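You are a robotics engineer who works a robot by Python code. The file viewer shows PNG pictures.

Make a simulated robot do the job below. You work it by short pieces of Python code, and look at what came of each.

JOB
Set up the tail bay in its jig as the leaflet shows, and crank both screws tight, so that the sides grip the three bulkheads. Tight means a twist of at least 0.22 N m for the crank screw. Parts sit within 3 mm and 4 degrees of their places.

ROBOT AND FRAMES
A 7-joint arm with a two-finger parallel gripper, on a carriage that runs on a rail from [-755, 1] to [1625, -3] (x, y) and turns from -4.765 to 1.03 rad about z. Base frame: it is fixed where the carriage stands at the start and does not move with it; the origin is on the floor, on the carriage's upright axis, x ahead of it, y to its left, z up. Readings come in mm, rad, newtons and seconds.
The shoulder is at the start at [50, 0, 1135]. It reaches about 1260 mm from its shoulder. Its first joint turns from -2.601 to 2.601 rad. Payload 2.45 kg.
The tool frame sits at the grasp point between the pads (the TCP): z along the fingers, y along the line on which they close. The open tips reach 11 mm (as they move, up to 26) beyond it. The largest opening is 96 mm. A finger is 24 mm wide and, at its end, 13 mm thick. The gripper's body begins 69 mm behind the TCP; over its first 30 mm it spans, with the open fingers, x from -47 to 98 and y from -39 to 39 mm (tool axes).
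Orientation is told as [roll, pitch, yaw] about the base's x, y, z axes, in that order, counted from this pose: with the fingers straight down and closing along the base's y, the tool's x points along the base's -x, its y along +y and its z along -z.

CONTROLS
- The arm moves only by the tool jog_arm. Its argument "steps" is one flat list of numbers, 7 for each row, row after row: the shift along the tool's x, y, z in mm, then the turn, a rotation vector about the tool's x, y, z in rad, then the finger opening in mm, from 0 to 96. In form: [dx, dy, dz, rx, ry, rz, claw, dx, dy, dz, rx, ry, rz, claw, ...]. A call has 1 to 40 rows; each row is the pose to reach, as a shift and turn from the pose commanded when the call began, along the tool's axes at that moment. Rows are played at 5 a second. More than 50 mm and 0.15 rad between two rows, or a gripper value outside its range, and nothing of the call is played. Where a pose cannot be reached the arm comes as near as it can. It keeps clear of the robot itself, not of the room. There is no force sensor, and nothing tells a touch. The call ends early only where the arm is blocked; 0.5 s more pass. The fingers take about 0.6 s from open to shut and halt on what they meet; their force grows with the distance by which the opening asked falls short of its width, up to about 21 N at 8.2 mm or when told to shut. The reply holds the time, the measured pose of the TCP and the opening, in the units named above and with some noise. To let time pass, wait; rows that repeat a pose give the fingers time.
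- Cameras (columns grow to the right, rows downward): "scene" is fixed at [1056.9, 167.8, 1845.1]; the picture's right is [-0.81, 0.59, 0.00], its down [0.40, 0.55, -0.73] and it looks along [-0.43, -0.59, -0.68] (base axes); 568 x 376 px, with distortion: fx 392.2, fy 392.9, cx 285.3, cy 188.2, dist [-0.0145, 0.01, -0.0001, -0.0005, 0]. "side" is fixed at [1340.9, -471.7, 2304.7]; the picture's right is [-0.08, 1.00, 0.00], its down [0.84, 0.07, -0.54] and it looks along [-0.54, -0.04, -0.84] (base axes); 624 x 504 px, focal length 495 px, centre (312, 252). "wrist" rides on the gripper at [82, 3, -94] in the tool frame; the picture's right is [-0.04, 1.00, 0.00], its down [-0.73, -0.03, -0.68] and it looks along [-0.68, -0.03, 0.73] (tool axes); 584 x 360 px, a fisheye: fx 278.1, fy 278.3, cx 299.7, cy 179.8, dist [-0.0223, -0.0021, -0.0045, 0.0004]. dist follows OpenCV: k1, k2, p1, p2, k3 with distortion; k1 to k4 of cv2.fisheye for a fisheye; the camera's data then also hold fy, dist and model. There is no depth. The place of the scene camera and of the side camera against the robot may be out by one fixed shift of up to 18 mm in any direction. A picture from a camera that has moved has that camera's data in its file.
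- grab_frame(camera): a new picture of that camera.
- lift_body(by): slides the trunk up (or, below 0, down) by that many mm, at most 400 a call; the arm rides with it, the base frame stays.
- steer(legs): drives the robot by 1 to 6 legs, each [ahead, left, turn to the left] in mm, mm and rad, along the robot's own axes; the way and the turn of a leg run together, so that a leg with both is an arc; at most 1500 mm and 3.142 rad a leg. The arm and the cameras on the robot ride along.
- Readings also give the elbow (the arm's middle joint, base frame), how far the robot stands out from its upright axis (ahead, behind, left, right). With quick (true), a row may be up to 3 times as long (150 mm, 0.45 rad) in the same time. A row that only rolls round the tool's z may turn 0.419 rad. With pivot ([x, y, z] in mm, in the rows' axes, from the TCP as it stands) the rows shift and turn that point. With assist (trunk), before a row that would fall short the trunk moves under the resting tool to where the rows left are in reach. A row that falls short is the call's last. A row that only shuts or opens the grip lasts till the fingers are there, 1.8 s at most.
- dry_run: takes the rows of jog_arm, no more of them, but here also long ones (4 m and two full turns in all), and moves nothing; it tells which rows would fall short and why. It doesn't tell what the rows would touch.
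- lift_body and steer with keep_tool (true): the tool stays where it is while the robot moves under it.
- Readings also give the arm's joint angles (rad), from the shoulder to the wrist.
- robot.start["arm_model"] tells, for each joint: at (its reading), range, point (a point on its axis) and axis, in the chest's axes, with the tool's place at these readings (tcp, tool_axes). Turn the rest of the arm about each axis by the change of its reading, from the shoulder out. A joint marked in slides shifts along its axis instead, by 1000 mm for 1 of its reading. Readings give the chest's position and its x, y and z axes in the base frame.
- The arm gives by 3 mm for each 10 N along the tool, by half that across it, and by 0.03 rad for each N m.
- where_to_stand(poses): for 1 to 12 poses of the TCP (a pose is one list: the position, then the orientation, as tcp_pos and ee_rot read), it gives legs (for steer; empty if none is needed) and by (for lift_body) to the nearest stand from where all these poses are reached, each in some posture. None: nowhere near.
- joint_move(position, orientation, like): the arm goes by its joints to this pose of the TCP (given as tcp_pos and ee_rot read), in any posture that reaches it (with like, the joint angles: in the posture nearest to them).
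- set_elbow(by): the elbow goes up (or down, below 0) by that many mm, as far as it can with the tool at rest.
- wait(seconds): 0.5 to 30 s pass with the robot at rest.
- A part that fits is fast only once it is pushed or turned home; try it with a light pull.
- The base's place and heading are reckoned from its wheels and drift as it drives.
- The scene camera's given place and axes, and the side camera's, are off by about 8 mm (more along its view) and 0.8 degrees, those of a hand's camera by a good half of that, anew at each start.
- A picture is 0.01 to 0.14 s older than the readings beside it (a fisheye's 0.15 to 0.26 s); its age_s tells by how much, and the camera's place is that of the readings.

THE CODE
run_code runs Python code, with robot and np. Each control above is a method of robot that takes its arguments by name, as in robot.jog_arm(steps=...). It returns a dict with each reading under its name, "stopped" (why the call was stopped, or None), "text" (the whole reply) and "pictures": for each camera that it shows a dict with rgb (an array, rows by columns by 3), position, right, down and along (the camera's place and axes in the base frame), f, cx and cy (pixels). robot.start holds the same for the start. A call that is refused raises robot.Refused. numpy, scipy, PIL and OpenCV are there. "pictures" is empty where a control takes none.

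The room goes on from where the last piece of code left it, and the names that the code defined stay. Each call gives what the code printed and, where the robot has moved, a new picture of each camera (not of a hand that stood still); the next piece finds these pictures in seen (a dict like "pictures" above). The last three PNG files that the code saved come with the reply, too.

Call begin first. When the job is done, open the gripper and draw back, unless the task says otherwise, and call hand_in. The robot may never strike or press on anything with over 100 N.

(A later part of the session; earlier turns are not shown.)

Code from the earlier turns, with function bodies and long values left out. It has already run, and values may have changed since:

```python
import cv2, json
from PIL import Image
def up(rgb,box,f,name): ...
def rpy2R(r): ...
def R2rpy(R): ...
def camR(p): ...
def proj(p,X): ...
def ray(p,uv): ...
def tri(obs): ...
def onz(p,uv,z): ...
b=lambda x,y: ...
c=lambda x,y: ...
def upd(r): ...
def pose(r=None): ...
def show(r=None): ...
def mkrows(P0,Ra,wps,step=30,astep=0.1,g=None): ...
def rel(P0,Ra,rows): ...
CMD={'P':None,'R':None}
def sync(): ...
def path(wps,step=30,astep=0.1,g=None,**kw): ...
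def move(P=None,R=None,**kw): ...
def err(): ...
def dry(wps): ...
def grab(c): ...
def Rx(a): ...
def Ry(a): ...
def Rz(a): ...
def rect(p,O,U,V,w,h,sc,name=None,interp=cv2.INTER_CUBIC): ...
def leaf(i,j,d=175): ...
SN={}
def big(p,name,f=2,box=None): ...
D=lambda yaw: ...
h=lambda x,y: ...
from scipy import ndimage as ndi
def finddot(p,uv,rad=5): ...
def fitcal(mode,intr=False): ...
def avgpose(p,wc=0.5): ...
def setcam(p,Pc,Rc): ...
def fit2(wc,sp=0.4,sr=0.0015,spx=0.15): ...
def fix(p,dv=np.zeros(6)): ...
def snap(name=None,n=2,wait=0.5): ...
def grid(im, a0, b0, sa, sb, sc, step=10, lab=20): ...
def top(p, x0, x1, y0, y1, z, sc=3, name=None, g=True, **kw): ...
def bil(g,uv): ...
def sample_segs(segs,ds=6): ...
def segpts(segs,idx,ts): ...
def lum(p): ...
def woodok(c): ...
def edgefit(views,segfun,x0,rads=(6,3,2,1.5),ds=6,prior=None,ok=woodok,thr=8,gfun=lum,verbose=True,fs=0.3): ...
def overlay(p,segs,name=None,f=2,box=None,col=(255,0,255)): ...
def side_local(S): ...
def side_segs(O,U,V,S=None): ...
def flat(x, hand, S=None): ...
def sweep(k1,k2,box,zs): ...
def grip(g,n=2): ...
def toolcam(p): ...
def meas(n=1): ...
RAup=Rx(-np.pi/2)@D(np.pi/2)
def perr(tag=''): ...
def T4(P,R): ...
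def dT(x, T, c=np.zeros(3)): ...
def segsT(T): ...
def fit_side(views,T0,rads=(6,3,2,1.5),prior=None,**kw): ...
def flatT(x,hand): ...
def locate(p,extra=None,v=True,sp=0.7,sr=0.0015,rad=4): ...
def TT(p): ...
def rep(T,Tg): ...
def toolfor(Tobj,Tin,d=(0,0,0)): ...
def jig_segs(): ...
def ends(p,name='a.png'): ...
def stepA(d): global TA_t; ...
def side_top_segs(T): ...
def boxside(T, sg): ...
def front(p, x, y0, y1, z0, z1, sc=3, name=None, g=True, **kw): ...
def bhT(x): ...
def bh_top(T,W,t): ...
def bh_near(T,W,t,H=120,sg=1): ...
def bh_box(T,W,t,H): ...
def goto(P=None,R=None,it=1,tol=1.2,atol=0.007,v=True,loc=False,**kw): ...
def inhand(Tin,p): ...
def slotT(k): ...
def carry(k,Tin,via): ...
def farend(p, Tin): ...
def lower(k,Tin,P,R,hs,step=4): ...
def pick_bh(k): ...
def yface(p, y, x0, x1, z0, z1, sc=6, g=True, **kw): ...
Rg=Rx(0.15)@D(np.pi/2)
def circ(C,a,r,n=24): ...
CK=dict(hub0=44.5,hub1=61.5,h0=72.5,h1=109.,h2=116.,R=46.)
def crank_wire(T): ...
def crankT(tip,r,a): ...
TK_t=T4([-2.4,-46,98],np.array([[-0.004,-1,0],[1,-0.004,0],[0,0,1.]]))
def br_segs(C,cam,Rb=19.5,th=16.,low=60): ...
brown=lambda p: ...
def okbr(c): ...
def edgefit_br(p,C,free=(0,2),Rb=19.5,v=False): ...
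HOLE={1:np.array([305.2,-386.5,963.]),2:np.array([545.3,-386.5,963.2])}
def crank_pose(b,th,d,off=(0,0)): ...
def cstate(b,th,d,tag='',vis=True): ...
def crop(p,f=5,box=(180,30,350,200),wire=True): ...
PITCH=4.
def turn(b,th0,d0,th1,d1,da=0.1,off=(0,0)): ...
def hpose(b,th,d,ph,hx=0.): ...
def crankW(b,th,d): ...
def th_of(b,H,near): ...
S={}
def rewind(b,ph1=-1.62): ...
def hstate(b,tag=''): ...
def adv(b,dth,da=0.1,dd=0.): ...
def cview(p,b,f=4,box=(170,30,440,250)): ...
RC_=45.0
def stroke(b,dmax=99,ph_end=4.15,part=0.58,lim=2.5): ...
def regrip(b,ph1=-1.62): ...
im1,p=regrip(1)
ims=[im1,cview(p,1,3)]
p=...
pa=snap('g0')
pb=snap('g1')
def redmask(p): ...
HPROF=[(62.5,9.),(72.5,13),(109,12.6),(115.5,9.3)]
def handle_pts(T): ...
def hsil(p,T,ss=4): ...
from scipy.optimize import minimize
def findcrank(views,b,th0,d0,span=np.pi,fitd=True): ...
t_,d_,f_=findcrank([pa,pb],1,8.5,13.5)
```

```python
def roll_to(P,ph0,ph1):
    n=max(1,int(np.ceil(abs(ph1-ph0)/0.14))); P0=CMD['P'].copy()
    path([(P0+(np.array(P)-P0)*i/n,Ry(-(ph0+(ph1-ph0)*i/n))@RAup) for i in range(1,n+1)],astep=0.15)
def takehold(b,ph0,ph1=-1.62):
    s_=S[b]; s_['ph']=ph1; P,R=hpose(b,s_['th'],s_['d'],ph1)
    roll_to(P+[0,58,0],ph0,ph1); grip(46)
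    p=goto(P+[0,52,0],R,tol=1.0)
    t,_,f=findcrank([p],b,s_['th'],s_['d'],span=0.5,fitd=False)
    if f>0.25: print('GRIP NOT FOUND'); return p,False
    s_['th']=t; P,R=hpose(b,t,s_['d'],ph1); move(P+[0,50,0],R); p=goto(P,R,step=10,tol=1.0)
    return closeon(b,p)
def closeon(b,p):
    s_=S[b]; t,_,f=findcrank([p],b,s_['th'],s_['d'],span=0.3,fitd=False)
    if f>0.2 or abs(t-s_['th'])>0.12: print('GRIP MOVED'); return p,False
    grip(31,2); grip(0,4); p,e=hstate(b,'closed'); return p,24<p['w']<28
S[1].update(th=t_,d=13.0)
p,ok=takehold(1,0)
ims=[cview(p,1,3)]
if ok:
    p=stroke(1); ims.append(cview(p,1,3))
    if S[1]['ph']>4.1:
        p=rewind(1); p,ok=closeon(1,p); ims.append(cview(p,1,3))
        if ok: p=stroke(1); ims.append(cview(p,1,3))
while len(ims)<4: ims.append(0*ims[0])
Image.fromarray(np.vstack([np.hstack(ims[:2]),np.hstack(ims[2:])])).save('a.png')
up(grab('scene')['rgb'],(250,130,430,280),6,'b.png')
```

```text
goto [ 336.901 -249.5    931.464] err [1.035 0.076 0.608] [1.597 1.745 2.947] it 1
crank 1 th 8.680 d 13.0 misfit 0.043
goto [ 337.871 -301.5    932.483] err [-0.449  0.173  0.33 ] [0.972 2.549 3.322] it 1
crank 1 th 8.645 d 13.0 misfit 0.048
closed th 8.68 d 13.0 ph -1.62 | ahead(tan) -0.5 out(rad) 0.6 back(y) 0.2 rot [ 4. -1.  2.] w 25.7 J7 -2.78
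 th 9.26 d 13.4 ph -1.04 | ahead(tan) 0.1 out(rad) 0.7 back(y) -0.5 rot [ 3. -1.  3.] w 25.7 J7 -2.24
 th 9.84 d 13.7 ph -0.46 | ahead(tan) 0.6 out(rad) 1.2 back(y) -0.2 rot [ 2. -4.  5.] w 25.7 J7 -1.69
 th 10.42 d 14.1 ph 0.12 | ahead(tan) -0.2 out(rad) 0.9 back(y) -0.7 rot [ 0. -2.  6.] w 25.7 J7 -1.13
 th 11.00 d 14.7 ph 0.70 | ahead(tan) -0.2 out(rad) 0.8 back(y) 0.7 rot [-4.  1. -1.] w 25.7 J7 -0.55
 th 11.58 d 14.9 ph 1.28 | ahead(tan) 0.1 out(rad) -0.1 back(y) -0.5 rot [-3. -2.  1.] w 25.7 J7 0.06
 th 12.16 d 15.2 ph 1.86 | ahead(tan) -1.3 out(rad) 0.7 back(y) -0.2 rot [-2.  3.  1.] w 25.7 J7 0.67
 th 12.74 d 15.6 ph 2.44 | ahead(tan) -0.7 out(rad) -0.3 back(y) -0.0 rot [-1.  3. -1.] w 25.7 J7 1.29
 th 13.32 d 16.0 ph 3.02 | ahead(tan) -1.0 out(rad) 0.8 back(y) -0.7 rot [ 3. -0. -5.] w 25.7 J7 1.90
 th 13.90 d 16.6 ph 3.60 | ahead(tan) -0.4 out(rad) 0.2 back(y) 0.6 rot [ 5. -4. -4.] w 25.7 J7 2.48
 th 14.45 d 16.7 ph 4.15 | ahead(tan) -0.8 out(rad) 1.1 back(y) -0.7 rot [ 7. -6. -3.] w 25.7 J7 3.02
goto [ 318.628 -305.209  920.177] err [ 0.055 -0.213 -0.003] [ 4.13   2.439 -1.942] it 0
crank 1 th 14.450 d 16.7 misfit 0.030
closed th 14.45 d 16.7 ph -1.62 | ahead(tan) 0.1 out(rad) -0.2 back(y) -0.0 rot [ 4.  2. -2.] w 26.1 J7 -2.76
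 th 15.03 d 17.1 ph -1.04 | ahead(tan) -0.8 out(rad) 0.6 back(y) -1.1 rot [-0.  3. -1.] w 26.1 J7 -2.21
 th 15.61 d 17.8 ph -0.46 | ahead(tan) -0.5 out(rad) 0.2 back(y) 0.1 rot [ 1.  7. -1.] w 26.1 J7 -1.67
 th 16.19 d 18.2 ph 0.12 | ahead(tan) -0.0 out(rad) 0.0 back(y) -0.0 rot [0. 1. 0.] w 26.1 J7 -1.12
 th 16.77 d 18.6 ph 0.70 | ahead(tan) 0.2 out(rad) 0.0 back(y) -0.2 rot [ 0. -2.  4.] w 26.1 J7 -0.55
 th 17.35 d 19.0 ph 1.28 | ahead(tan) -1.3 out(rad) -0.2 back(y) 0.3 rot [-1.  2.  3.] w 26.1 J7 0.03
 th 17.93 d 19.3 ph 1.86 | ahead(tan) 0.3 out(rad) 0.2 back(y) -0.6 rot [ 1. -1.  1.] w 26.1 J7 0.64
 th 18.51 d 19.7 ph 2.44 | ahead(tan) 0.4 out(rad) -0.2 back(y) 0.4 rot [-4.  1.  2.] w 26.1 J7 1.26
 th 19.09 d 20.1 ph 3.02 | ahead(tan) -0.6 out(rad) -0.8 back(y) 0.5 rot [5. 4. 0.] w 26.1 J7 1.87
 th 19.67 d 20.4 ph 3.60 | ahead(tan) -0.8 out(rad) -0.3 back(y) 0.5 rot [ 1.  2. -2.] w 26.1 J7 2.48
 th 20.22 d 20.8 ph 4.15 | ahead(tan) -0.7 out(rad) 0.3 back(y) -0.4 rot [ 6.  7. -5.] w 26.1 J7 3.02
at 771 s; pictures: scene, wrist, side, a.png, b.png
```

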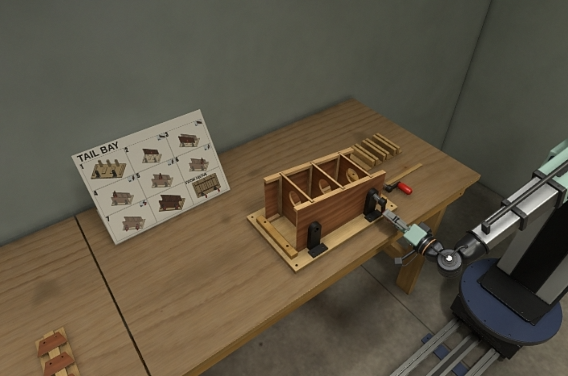

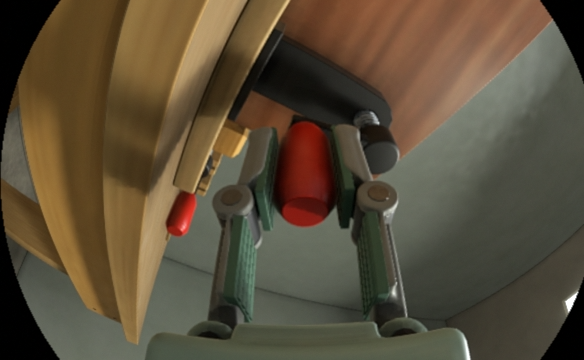

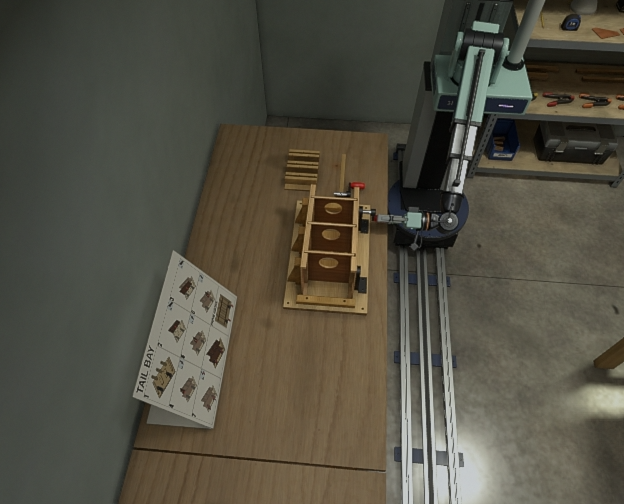

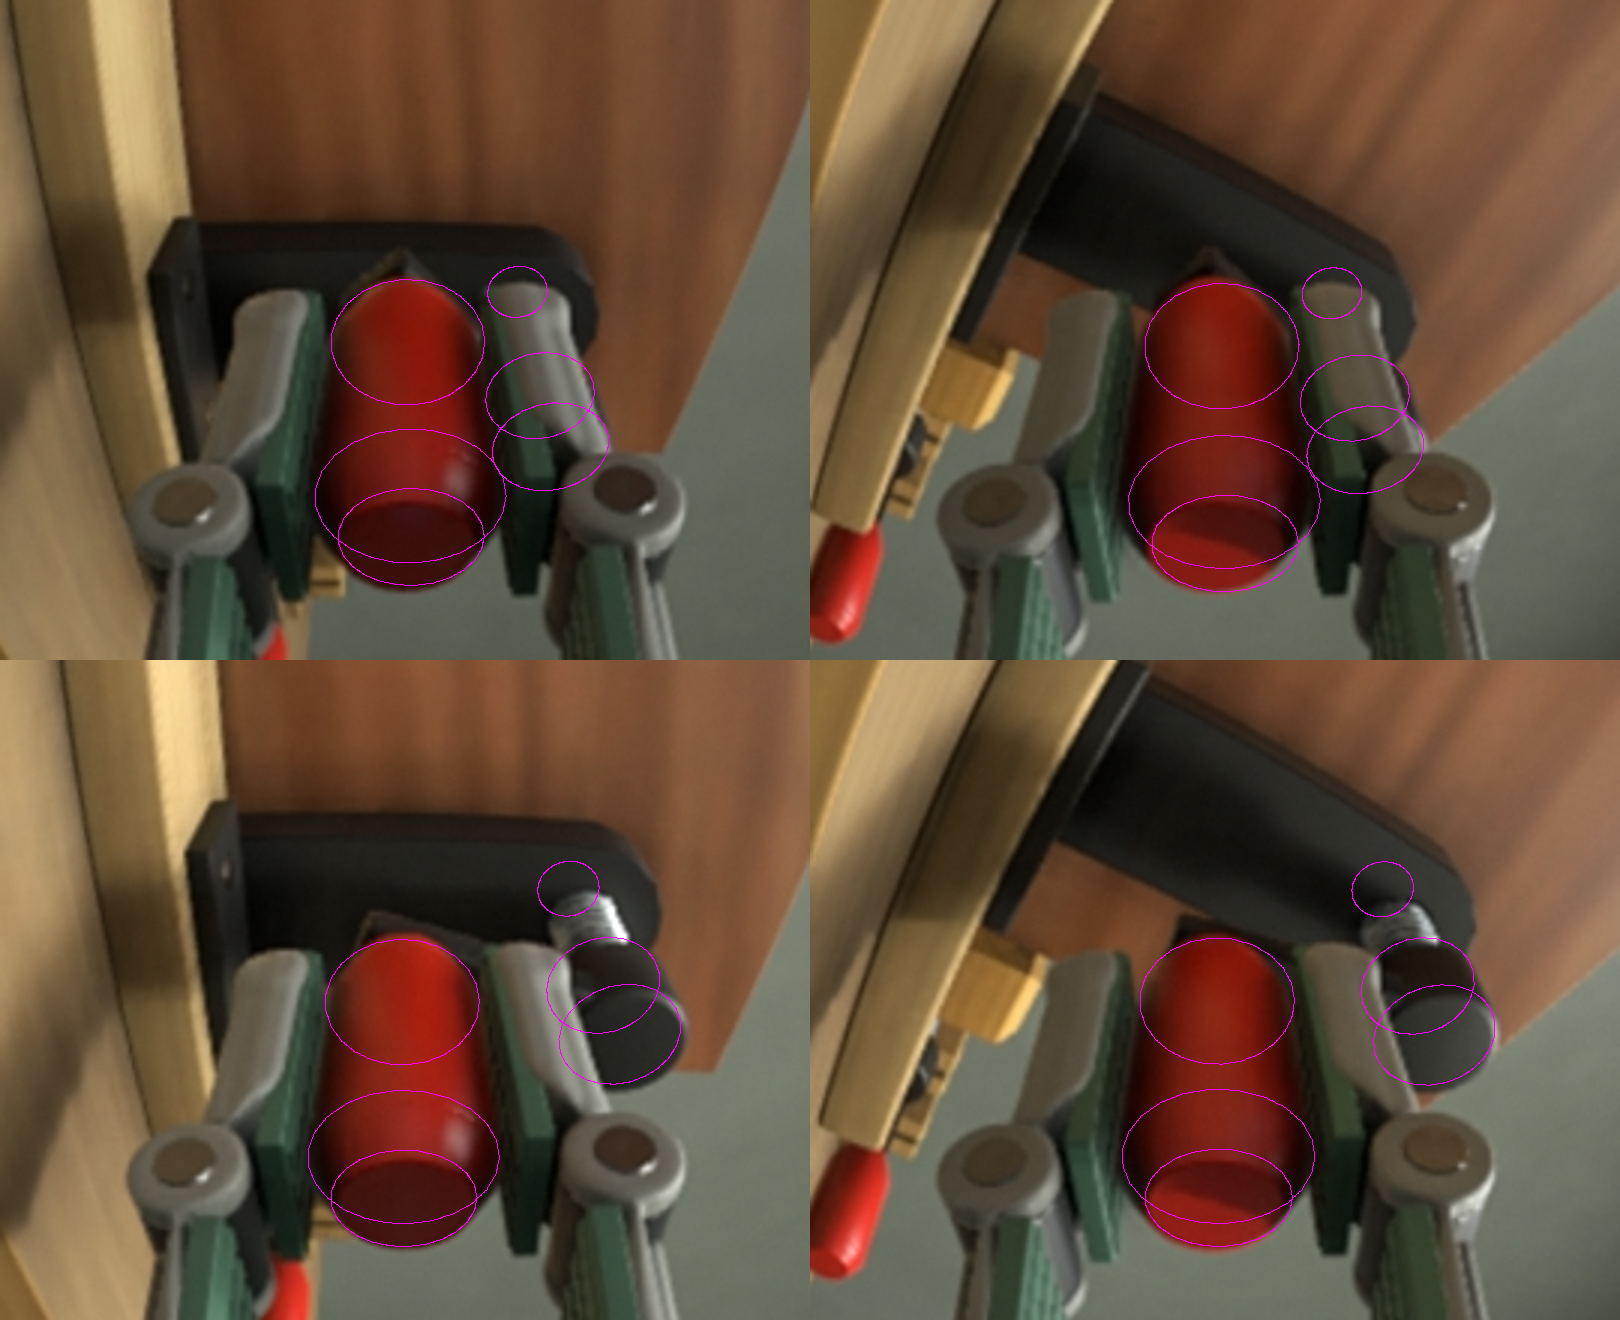

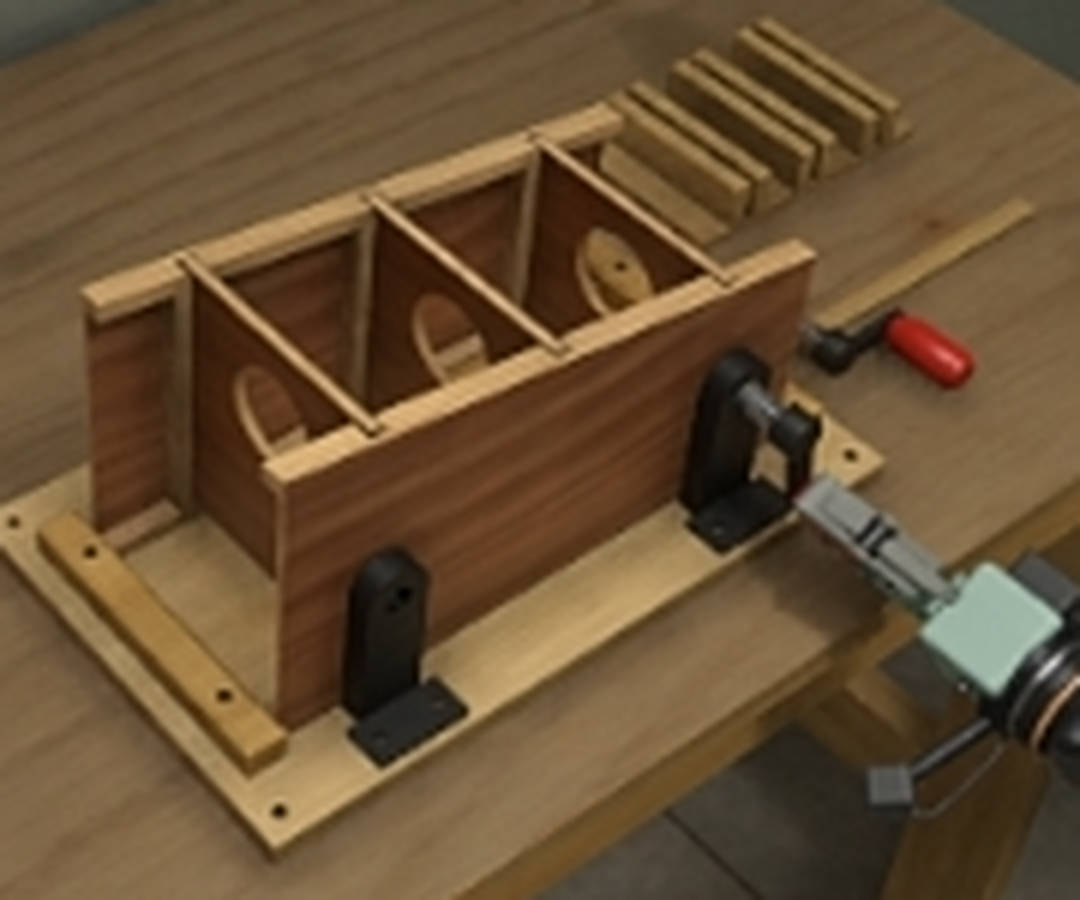

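```python
grip(24,2); grip(31,2); grip(46,2); move(CMD['P']+[0,65,0],step=10)
roll_to([290,-235,1000],S[1]['ph'],0); show()
move([220,-270,1030],RAup); move([150,-330,1010],Rg,astep=0.1)
p=goto([112,-416,935],Rg,step=15); SN['d6']=p; show()
top(p,75,195,-505,-360,873,7,'a.png',step=5,lab=10)
```

```text
t 782.7 tcp [290.2, -237.0, 1001.8] rot [-2.566, 1.569, -1.0] w 45.4 q [0.038, 1.234, 0.082, 0.082, -1.581, -1.543, -1.232] base [-344.6, -1.9, 0.006] chest z 1205.8 stop None
goto [ 112. -416.  935.] err [-0.883 -0.327 -0.222] [ 1.591 -2.223 -0.969] it 0
t 790.6 tcp [110.8, -416.0, 934.1] rot [-0.003, -0.153, 1.568] w 45.4 q [0.84, 1.475, 0.075, 0.075, 0.103, -1.587, -2.41] base [-344.6, -1.9, 0.006] chest z 1205.8 stop None
at 791 s; pictures: scene, wrist, side, a.png
```

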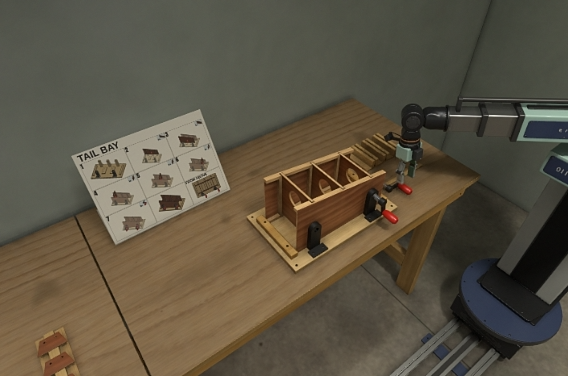

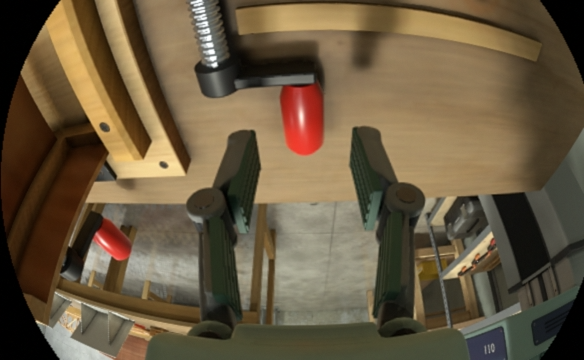

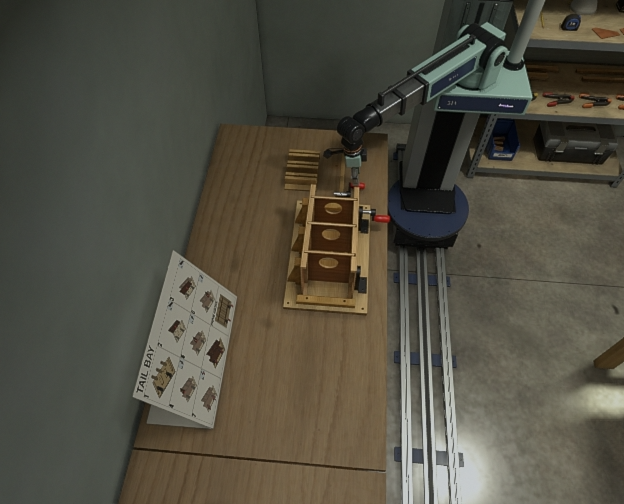

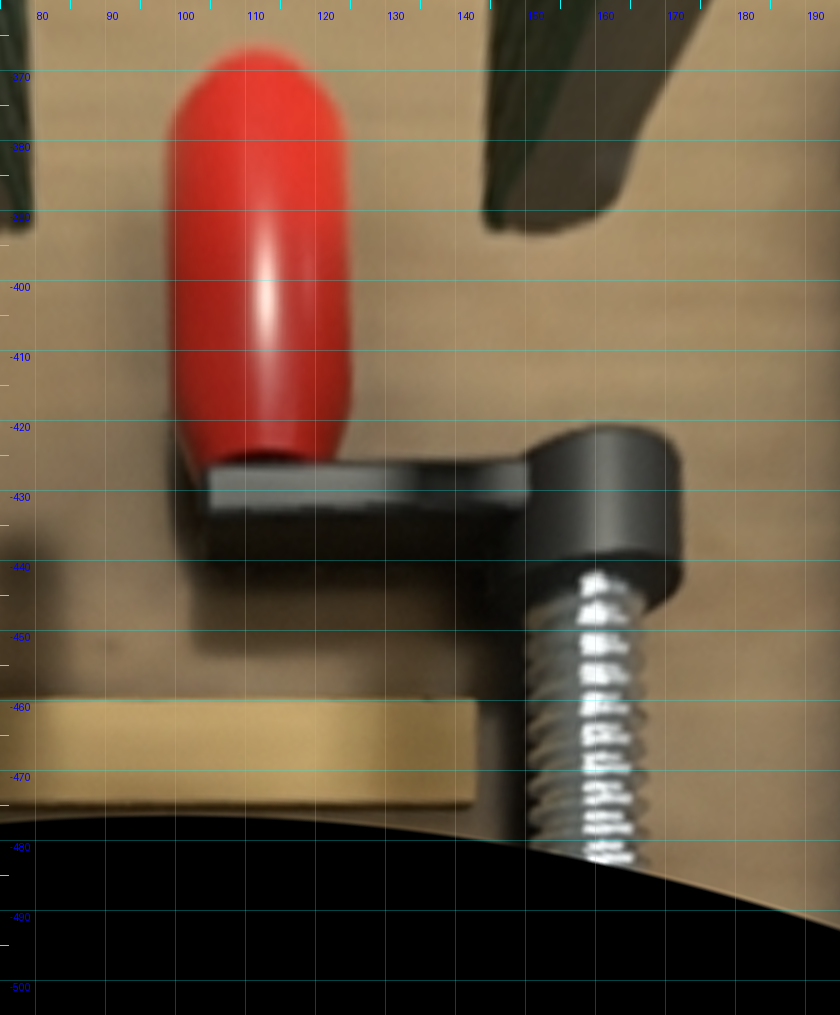

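```python
G=np.array([112.4,-407.8,889.8]); Rg2=Rz(0.015)@Rg
move(G+[0,-1.5,10],Rg2,step=8); move(G,Rg2,step=3); p=perr('down')
grip(30,2); grip(0,5); p=perr('closed'); print(p['w'])
if 24<p['w']<28:
    move(G+[0,0,40],step=6); p=goto([120,-302,930],Rg,step=15); move([120,-302,896],step=6); move([120,-302,889.6],step=2); p=perr('down')
    grip(24,2); grip(32,2); grip(46,2); move([120,-307,935],step=8); p=perr('up'); SN['d7']=p
    move([130,-260,1010],step=20); move([200,-230,1000],RAup); move([160,-225,930],RAup); grip(42)
    p=goto([120,-235,876],RAup,step=15); SN['e4']=p; show()
    overlay(p,crank_wire(crankT([165.3,-387,873],[-1,0,0],[0,-1,0])),'a.png',5,(170,0,400,200))
    top(SN['d7'],95,195,-405,-260,873,7,'b.png',step=5,lab=10)
```

```text
down [-0.837  0.196 -0.047] [ 1.099 -2.294  1.171] [0.829, 1.401, 0.075, 0.075, 0.103, -1.515, -2.424]
closed [-0.811  0.217  0.03 ] [ 1.227 -1.707  1.177] [0.829, 1.401, 0.075, 0.075, 0.103, -1.515, -2.424]
25.6
goto [ 120. -302.  930.] err [-0.732 -0.262  0.335] [2.046 3.219 0.399] it 0
down [-0.281  0.663  0.193] [1.159 0.327 0.875] [0.684, 1.381, 0.042, 0.042, 0.119, -1.478, -2.267]
up [ 0.363 -0.959  0.992] [0.425 0.025 0.742] [0.691, 1.466, 0.04, 0.04, 0.117, -1.562, -2.264]
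goto [ 120. -235.  876.] err [ 0.032 -0.991  0.559] [ 1.979 -1.031  1.877] it 0
t 817.6 tcp [120.6, -236.4, 876.6] rot [-0.665, 1.568, 0.909] w 41.4 q [0.052, 0.902, 0.035, 0.035, -1.599, -1.531, -0.899] base [-344.6, -1.9, 0.006] chest z 1205.8 stop None
at 818 s; pictures: scene, wrist, side, a.png, b.png
```

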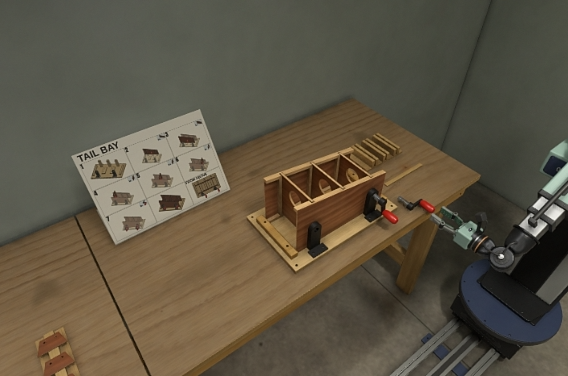

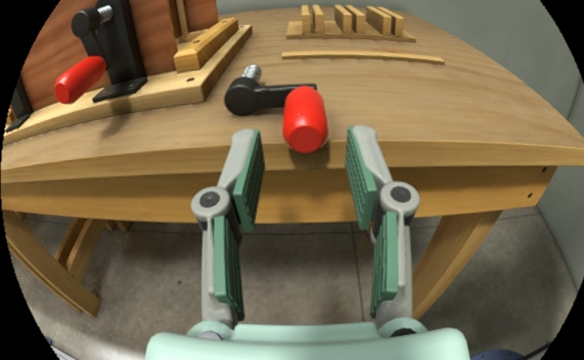

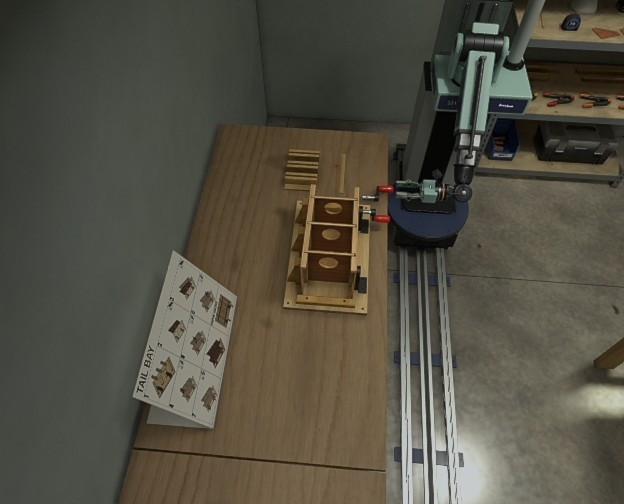

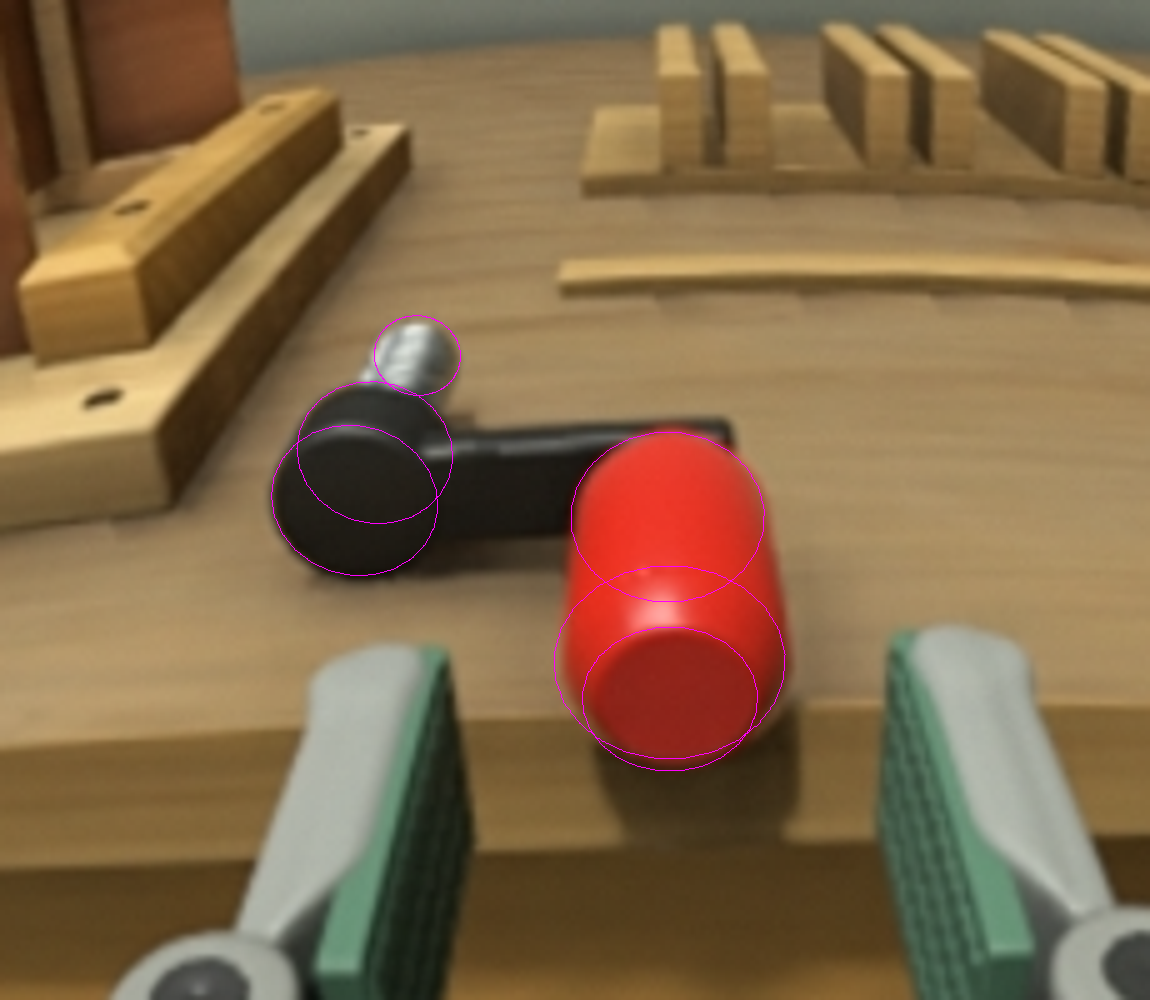

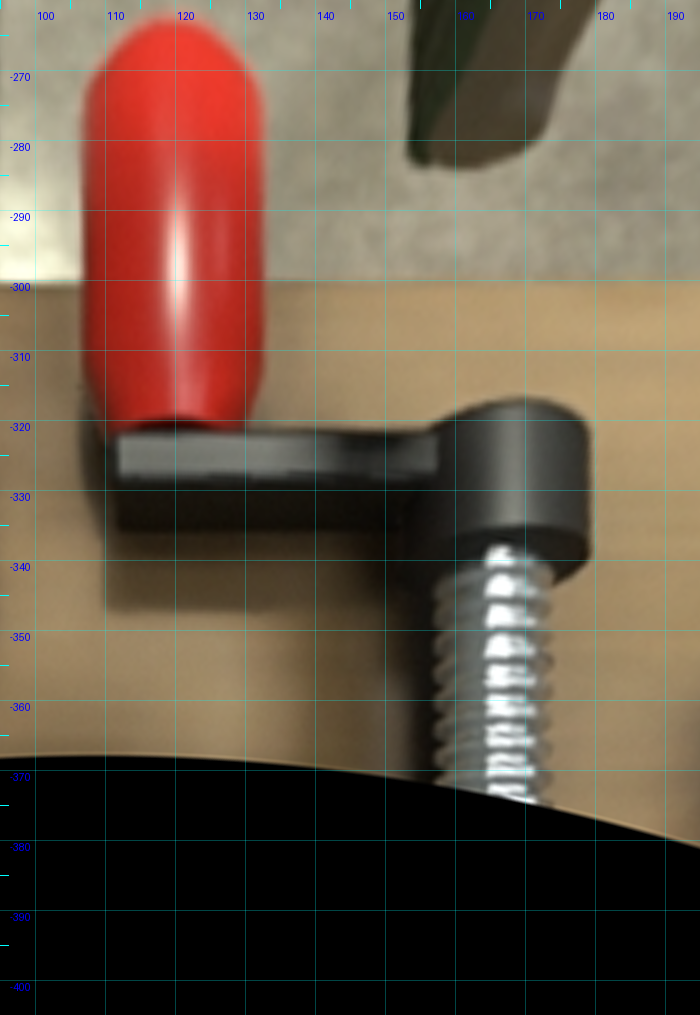

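```python
move([119.7,-288.8,875.2],step=8); p=perr('in')
grip(30,2); grip(0,5); p=perr('closed'); print(p['w'])
move([120,-289,910],step=5); p=perr('lift'); SN['e5']=p
TK_t[:3,3]=[-2.6,-45.6,98]
move([140,-260,930],step=15); move([180,-255,1015],step=15); move([480,-255,1015],step=22)
for th in (0,-1.6):
    P,R=crank_pose(2,th,-12)
    if th: path([crank_pose(2,t,-12) for t in np.linspace(0,th,14)[1:]],astep=0.14)
    p=goto(P,R,step=15,it=1); show(); SN['i%d'%(2+(th!=0))]=p
    x=edgefit_br(p,HOLE[2],v=True); tip=(TT(p)@TK_t)[:3,3]; print('tip-hole',tip-HOLE[2]-[x[0],0,x[1]])
Image.fromarray(np.hstack([overlay(SN[k],crank_wire(TT(SN[k])@TK_t)+circ(HOLE[2],[0,1,0],8.5)+br_segs(HOLE[2],SN[k]['position']),None,6,(180,30,310,180)) for k in('i2','i3')])).save('a.png')
```

```text
in [-0.678  0.823 -0.216] [ 2.421 -1.46   1.042] [0.176, 0.904, 0.038, 0.038, -1.677, -1.433, -0.895]
closed [-0.298  0.29  -0.213] [ 1.872 -1.572  0.202] [0.176, 0.906, 0.038, 0.038, -1.677, -1.433, -0.897]
26.2
lift [ 0.326 -0.593 -0.704] [ 3.981 -1.879  1.246] [0.18, 0.96, 0.028, 0.028, -1.67, -1.424, -0.951]
goto [ 499.511 -276.5    965.982] err [ 0.266 -0.019 -0.216] [-1.038  0.923  1.   ] it 0
t 833.1 tcp [500.0, -276.4, 965.7] rot [1.811, 1.568, -2.902] w 26.2 q [0.08, 1.278, 0.187, 0.187, -1.593, -1.497, -1.281] base [-344.6, -1.9, 0.006] chest z 1205.8 stop None
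fit [ 0.342 -0.066] n [67] med 0.11
tip-hole [ 0.023 12.03  -0.096]
goto [ 549.212 -276.5   1008.689] err [-0.141 -0.161 -1.123] [ 3.591 -2.677  4.275] it 0
t 837.1 tcp [549.4, -276.5, 1008.5] rot [1.568, -0.03, -3.137] w 26.2 q [0.077, 1.342, 0.204, 0.204, -1.585, -1.496, -2.941] base [-344.6, -1.9, 0.006] chest z 1205.8 stop None
fit [-0.684 -0.766] n [66] med 0.25
tip-hole [ 1.08  11.984 -0.714]
at 837 s; pictures: scene, wrist, side, a.png
```

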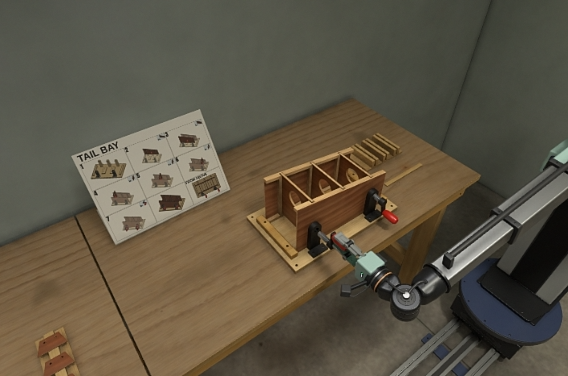

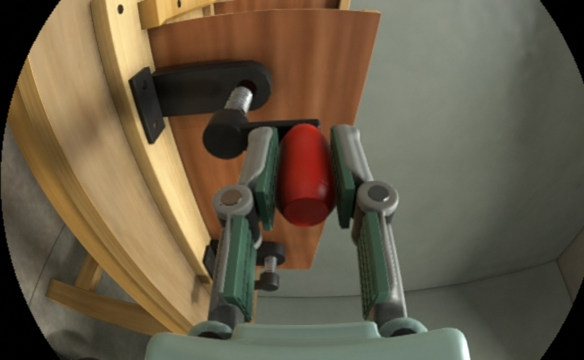

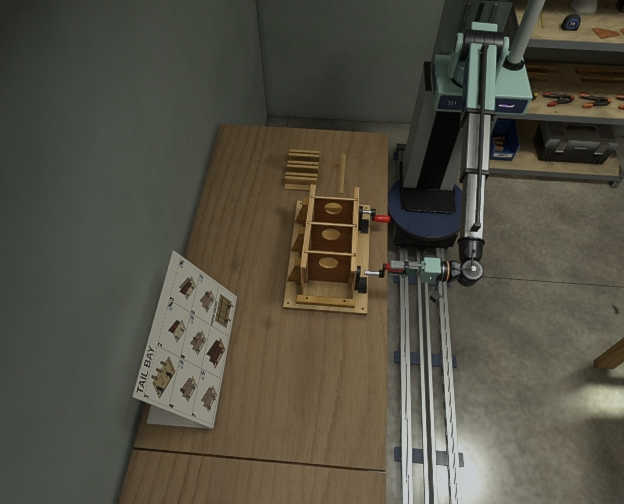

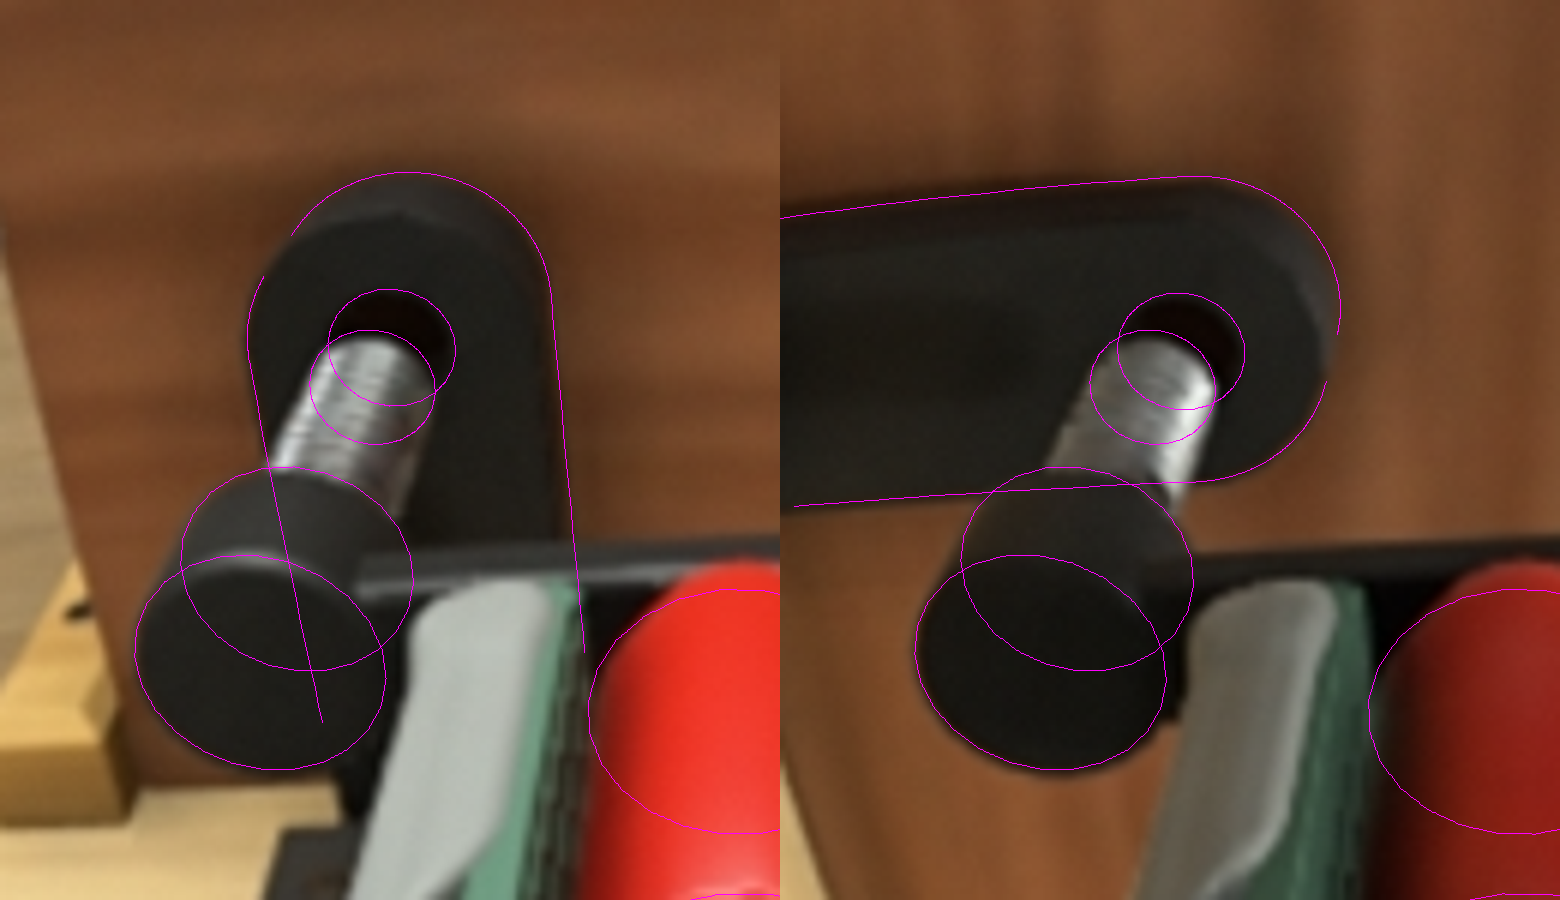

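```python
TK_t[:3,3]=[-3.1,-45.4,98]; CMD['P']=CMD['P']+[0.4,0,-0.6]; HOLE[2]=np.array([544.9,-386.5,963.1])
th=-1.6; ims=[]
for d in(-6,-3,-1,1,3,4.5,6,7,8,9):
    move(*crank_pose(2,th,d),step=2); p,e=cstate(2,th,d); ims.append(crop(p,3,(190,50,320,180)))
    if e[1]>1.7: break
while len(ims)%4: ims.append(0*ims[0])
Image.fromarray(np.vstack([np.hstack(ims[i:i+4]) for i in range(0,len(ims),4)])).save('a.png')
```

```text
th -1.60 d -6.0 | tip d -5.2 err [-1.  -0.9  0.3] rot [ 3. -3.  3.] w 26.2 J7 -2.94 tip xz (-0.0 0.3)
 th -1.60 d -3.0 | tip d -2.3 err [-0.9 -0.9  0.6] rot [ 3. -4.  4.] w 26.2 J7 -2.94 tip xz (0.2 0.5)
 th -1.60 d -1.0 | tip d -0.6 err [-0.  -0.6 -0.2] rot [ 4. -3.  4.] w 26.2 J7 -2.94 tip xz (0.4 0.0)
 th -1.60 d 1.0 | tip d 1.1 err [-0.9 -0.3  1.1] rot [ 4. -4.  5.] w 26.2 J7 -2.94 tip xz (0.5 0.7)
 th -1.60 d 3.0 | tip d 3.9 err [-1.  -1.   0.3] rot [ 3. -3.  4.] w 26.2 J7 -2.94 tip xz (-0.1 0.2)
 th -1.60 d 4.5 | tip d 5.5 err [-1.1 -1.1 -0.9] rot [ 2. -0. -2.] w 26.2 J7 -2.94 tip xz (-0.6 -0.1)
 th -1.60 d 6.0 | tip d 5.6 err [-1.   0.3 -0.9] rot [ 2.  1. -3.] w 26.2 J7 -2.94 tip xz (-0.9 -0.4)
 th -1.60 d 7.0 | tip d 5.6 err [-1.   1.3 -0.9] rot [ 2.  1. -3.] w 26.2 J7 -2.94 tip xz (-0.9 -0.4)
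 th -1.60 d 8.0 | tip d 5.6 err [-1.   2.3 -0.8] rot [ 2.  1. -3.] w 26.2 J7 -2.95 tip xz (-1.0 -0.3)
at 846 s; pictures: scene, wrist, side, a.png
```

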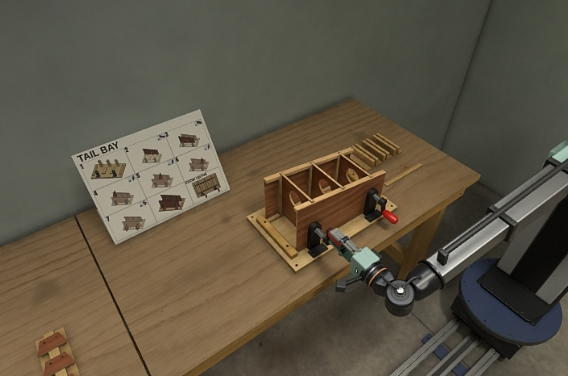

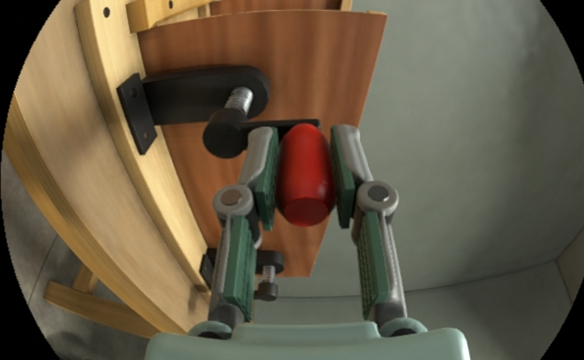

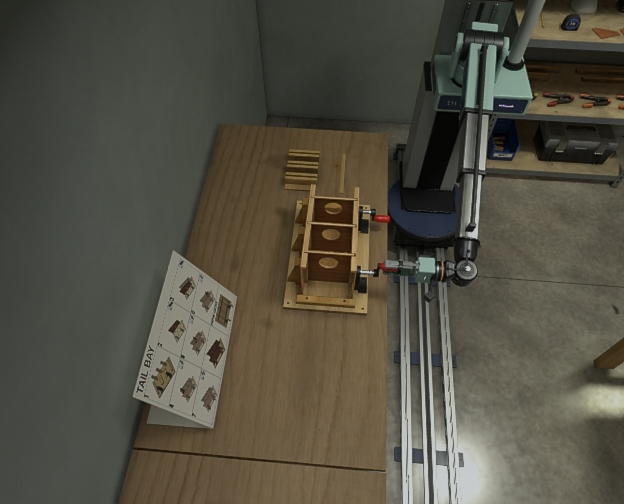

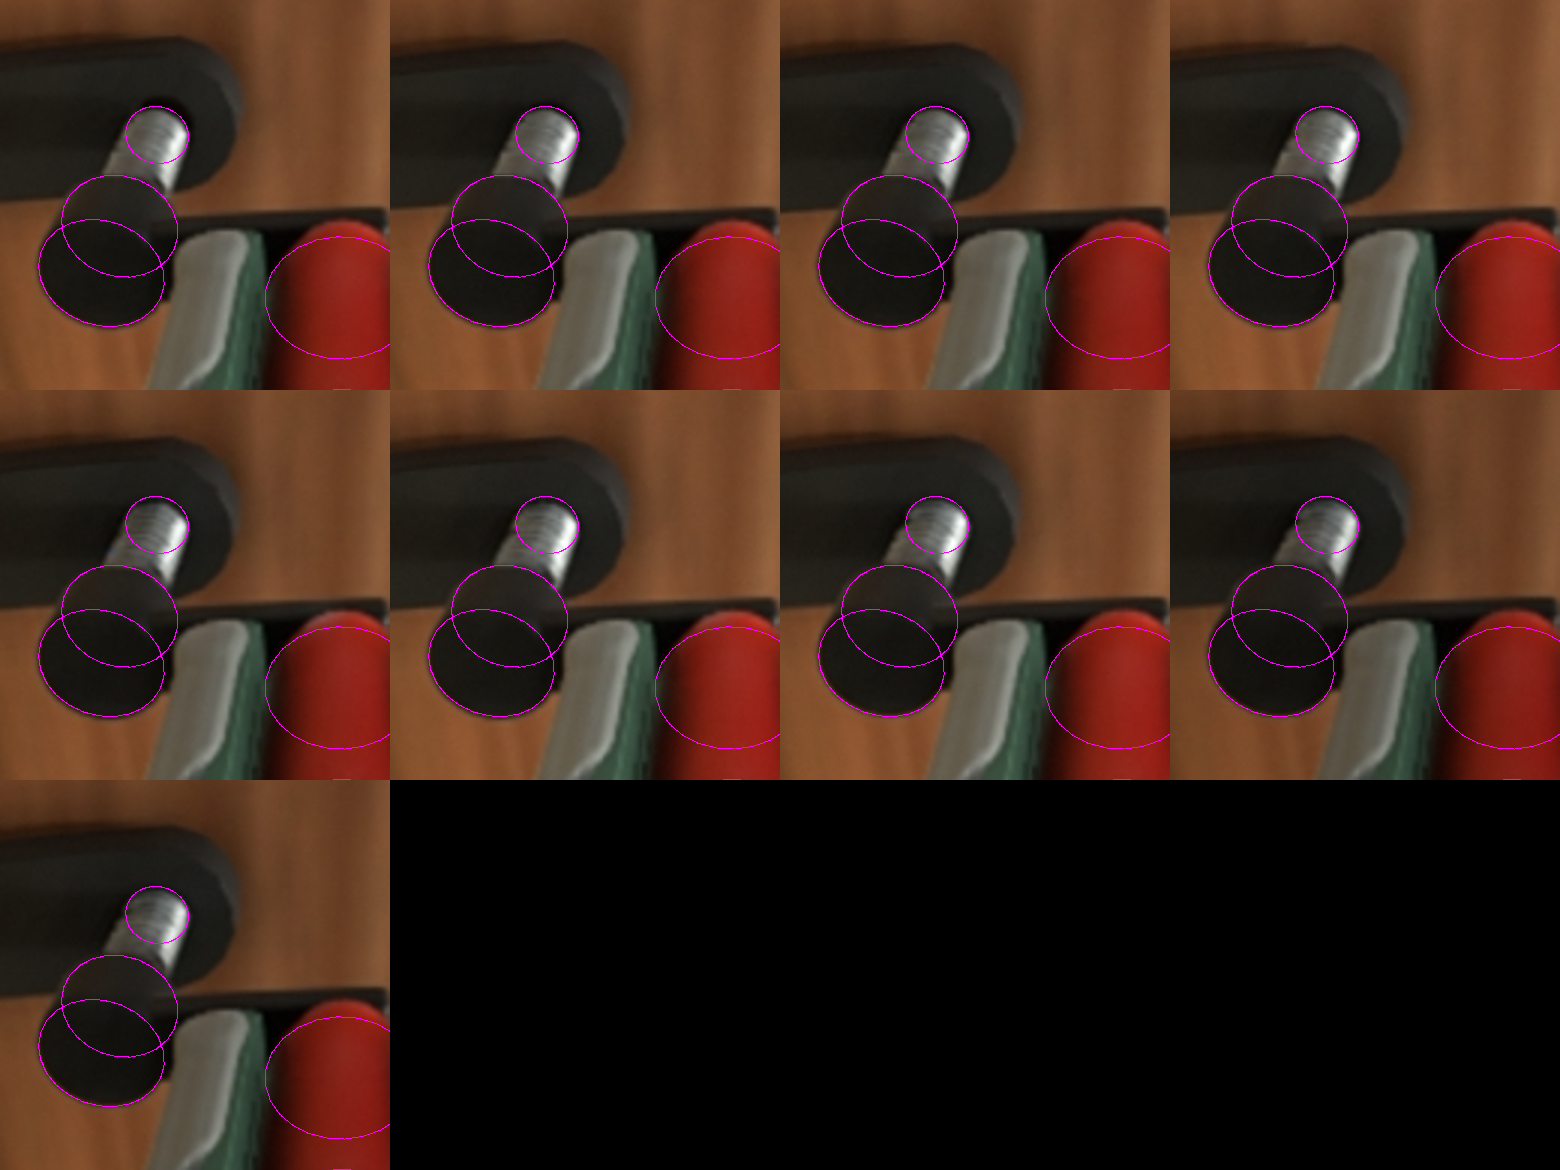

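```python
CMD['P']=CMD['P']+[-0.4,0,0]
d=7.2; move(*crank_pose(2,th,d),step=2); ims=[]; okk=True
for i in range(10):
    th2=th+0.577; d2=d+0.577*PITCH/2/np.pi-(0.15 if i>3 else 0)
    r=turn(2,th,d,th2,d2); th,d=th2,d2
    p,e=cstate(2,th,d); ims.append(crop(p,3,(190,50,320,180)))
    if r['stopped'] or e[1]>3.5 or abs(e[0])>2.5 or abs(e[2])>2.5: okk=False; break
if okk:
    for dd in(-1.7,-3.2,-0.3):
        move(*crank_pose(2,th,d+dd),step=1.5); p,e=cstate(2,th,d+dd,'pull')
        if dd<-1: ims.append(crop(p,3,(190,50,320,180)))
    d-=0.3
while len(ims)%4: ims.append(0*ims[0])
Image.fromarray(np.vstack([np.hstack(ims[i:i+4]) for i in range(0,len(ims),4)])).save('a.png')
```

```text
th -1.02 d 7.6 | tip d 6.4 err [-0.6  1.1 -0.3] rot [1. 3. 2.] w 26.2 J7 -2.36 tip xz (-0.5 -1.4)
 th -0.45 d 7.9 | tip d 5.8 err [0.8 2.  1.2] rot [0. 7. 2.] w 26.2 J7 -1.76 tip xz (0.8 0.4)
 th 0.13 d 8.3 | tip d 6.9 err [0.3 1.3 1. ] rot [-3.  3.  0.] w 26.2 J7 -1.15 tip xz (0.4 1.1)
 th 0.71 d 8.7 | tip d 7.3 err [0.1 1.5 0.5] rot [-2.  4. -4.] w 26.2 J7 -0.55 tip xz (-0.6 1.4)
 th 1.28 d 8.9 | tip d 7.7 err [-1.5  1.1  0.7] rot [-3.  3. -4.] w 26.2 J7 0.04 tip xz (-1.0 1.0)
 th 1.86 d 9.1 | tip d 7.9 err [-1.   1.1 -0.7] rot [-0.  1. -6.] w 26.2 J7 0.61 tip xz (-1.5 -0.0)
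 th 2.44 d 9.3 | tip d 7.2 err [-0.3  2.1 -0.6] rot [ 2. -0. -4.] w 26.2 J7 1.17 tip xz (-1.5 -3.0)
 th 3.02 d 9.5 | tip d 8.7 err [ 0.6  0.7 -0.3] rot [ 6.  1. -4.] w 26.2 J7 1.72 tip xz (-0.5 -1.2)
 th 3.59 d 9.8 | tip d 9.3 err [-0.6  0.3 -0.7] rot [ 2. -5. -4.] w 26.2 J7 2.27 tip xz (-0.4 -0.3)
 th 4.17 d 10.0 | tip d 9.0 err [0.3 0.8 0.2] rot [ 5.  2. -0.] w 26.2 J7 2.83 tip xz (0.5 -0.7)
pull th 4.17 d 8.3 | tip d 9.0 err [ 0.3 -0.9  0.2] rot [ 4.  2. -0.] w 26.2 J7 2.83 tip xz (0.4 -0.7)
pull th 4.17 d 6.8 | tip d 8.9 err [ 0.3 -2.3  0.2] rot [ 4.  2. -0.] w 26.2 J7 2.83 tip xz (0.4 -0.6)
pull th 4.17 d 9.7 | tip d 9.0 err [0.3 0.5 0.2] rot [ 4.  2. -0.] w 26.2 J7 2.83 tip xz (0.4 -0.6)
at 872 s; pictures: scene, wrist, side, a.png
```

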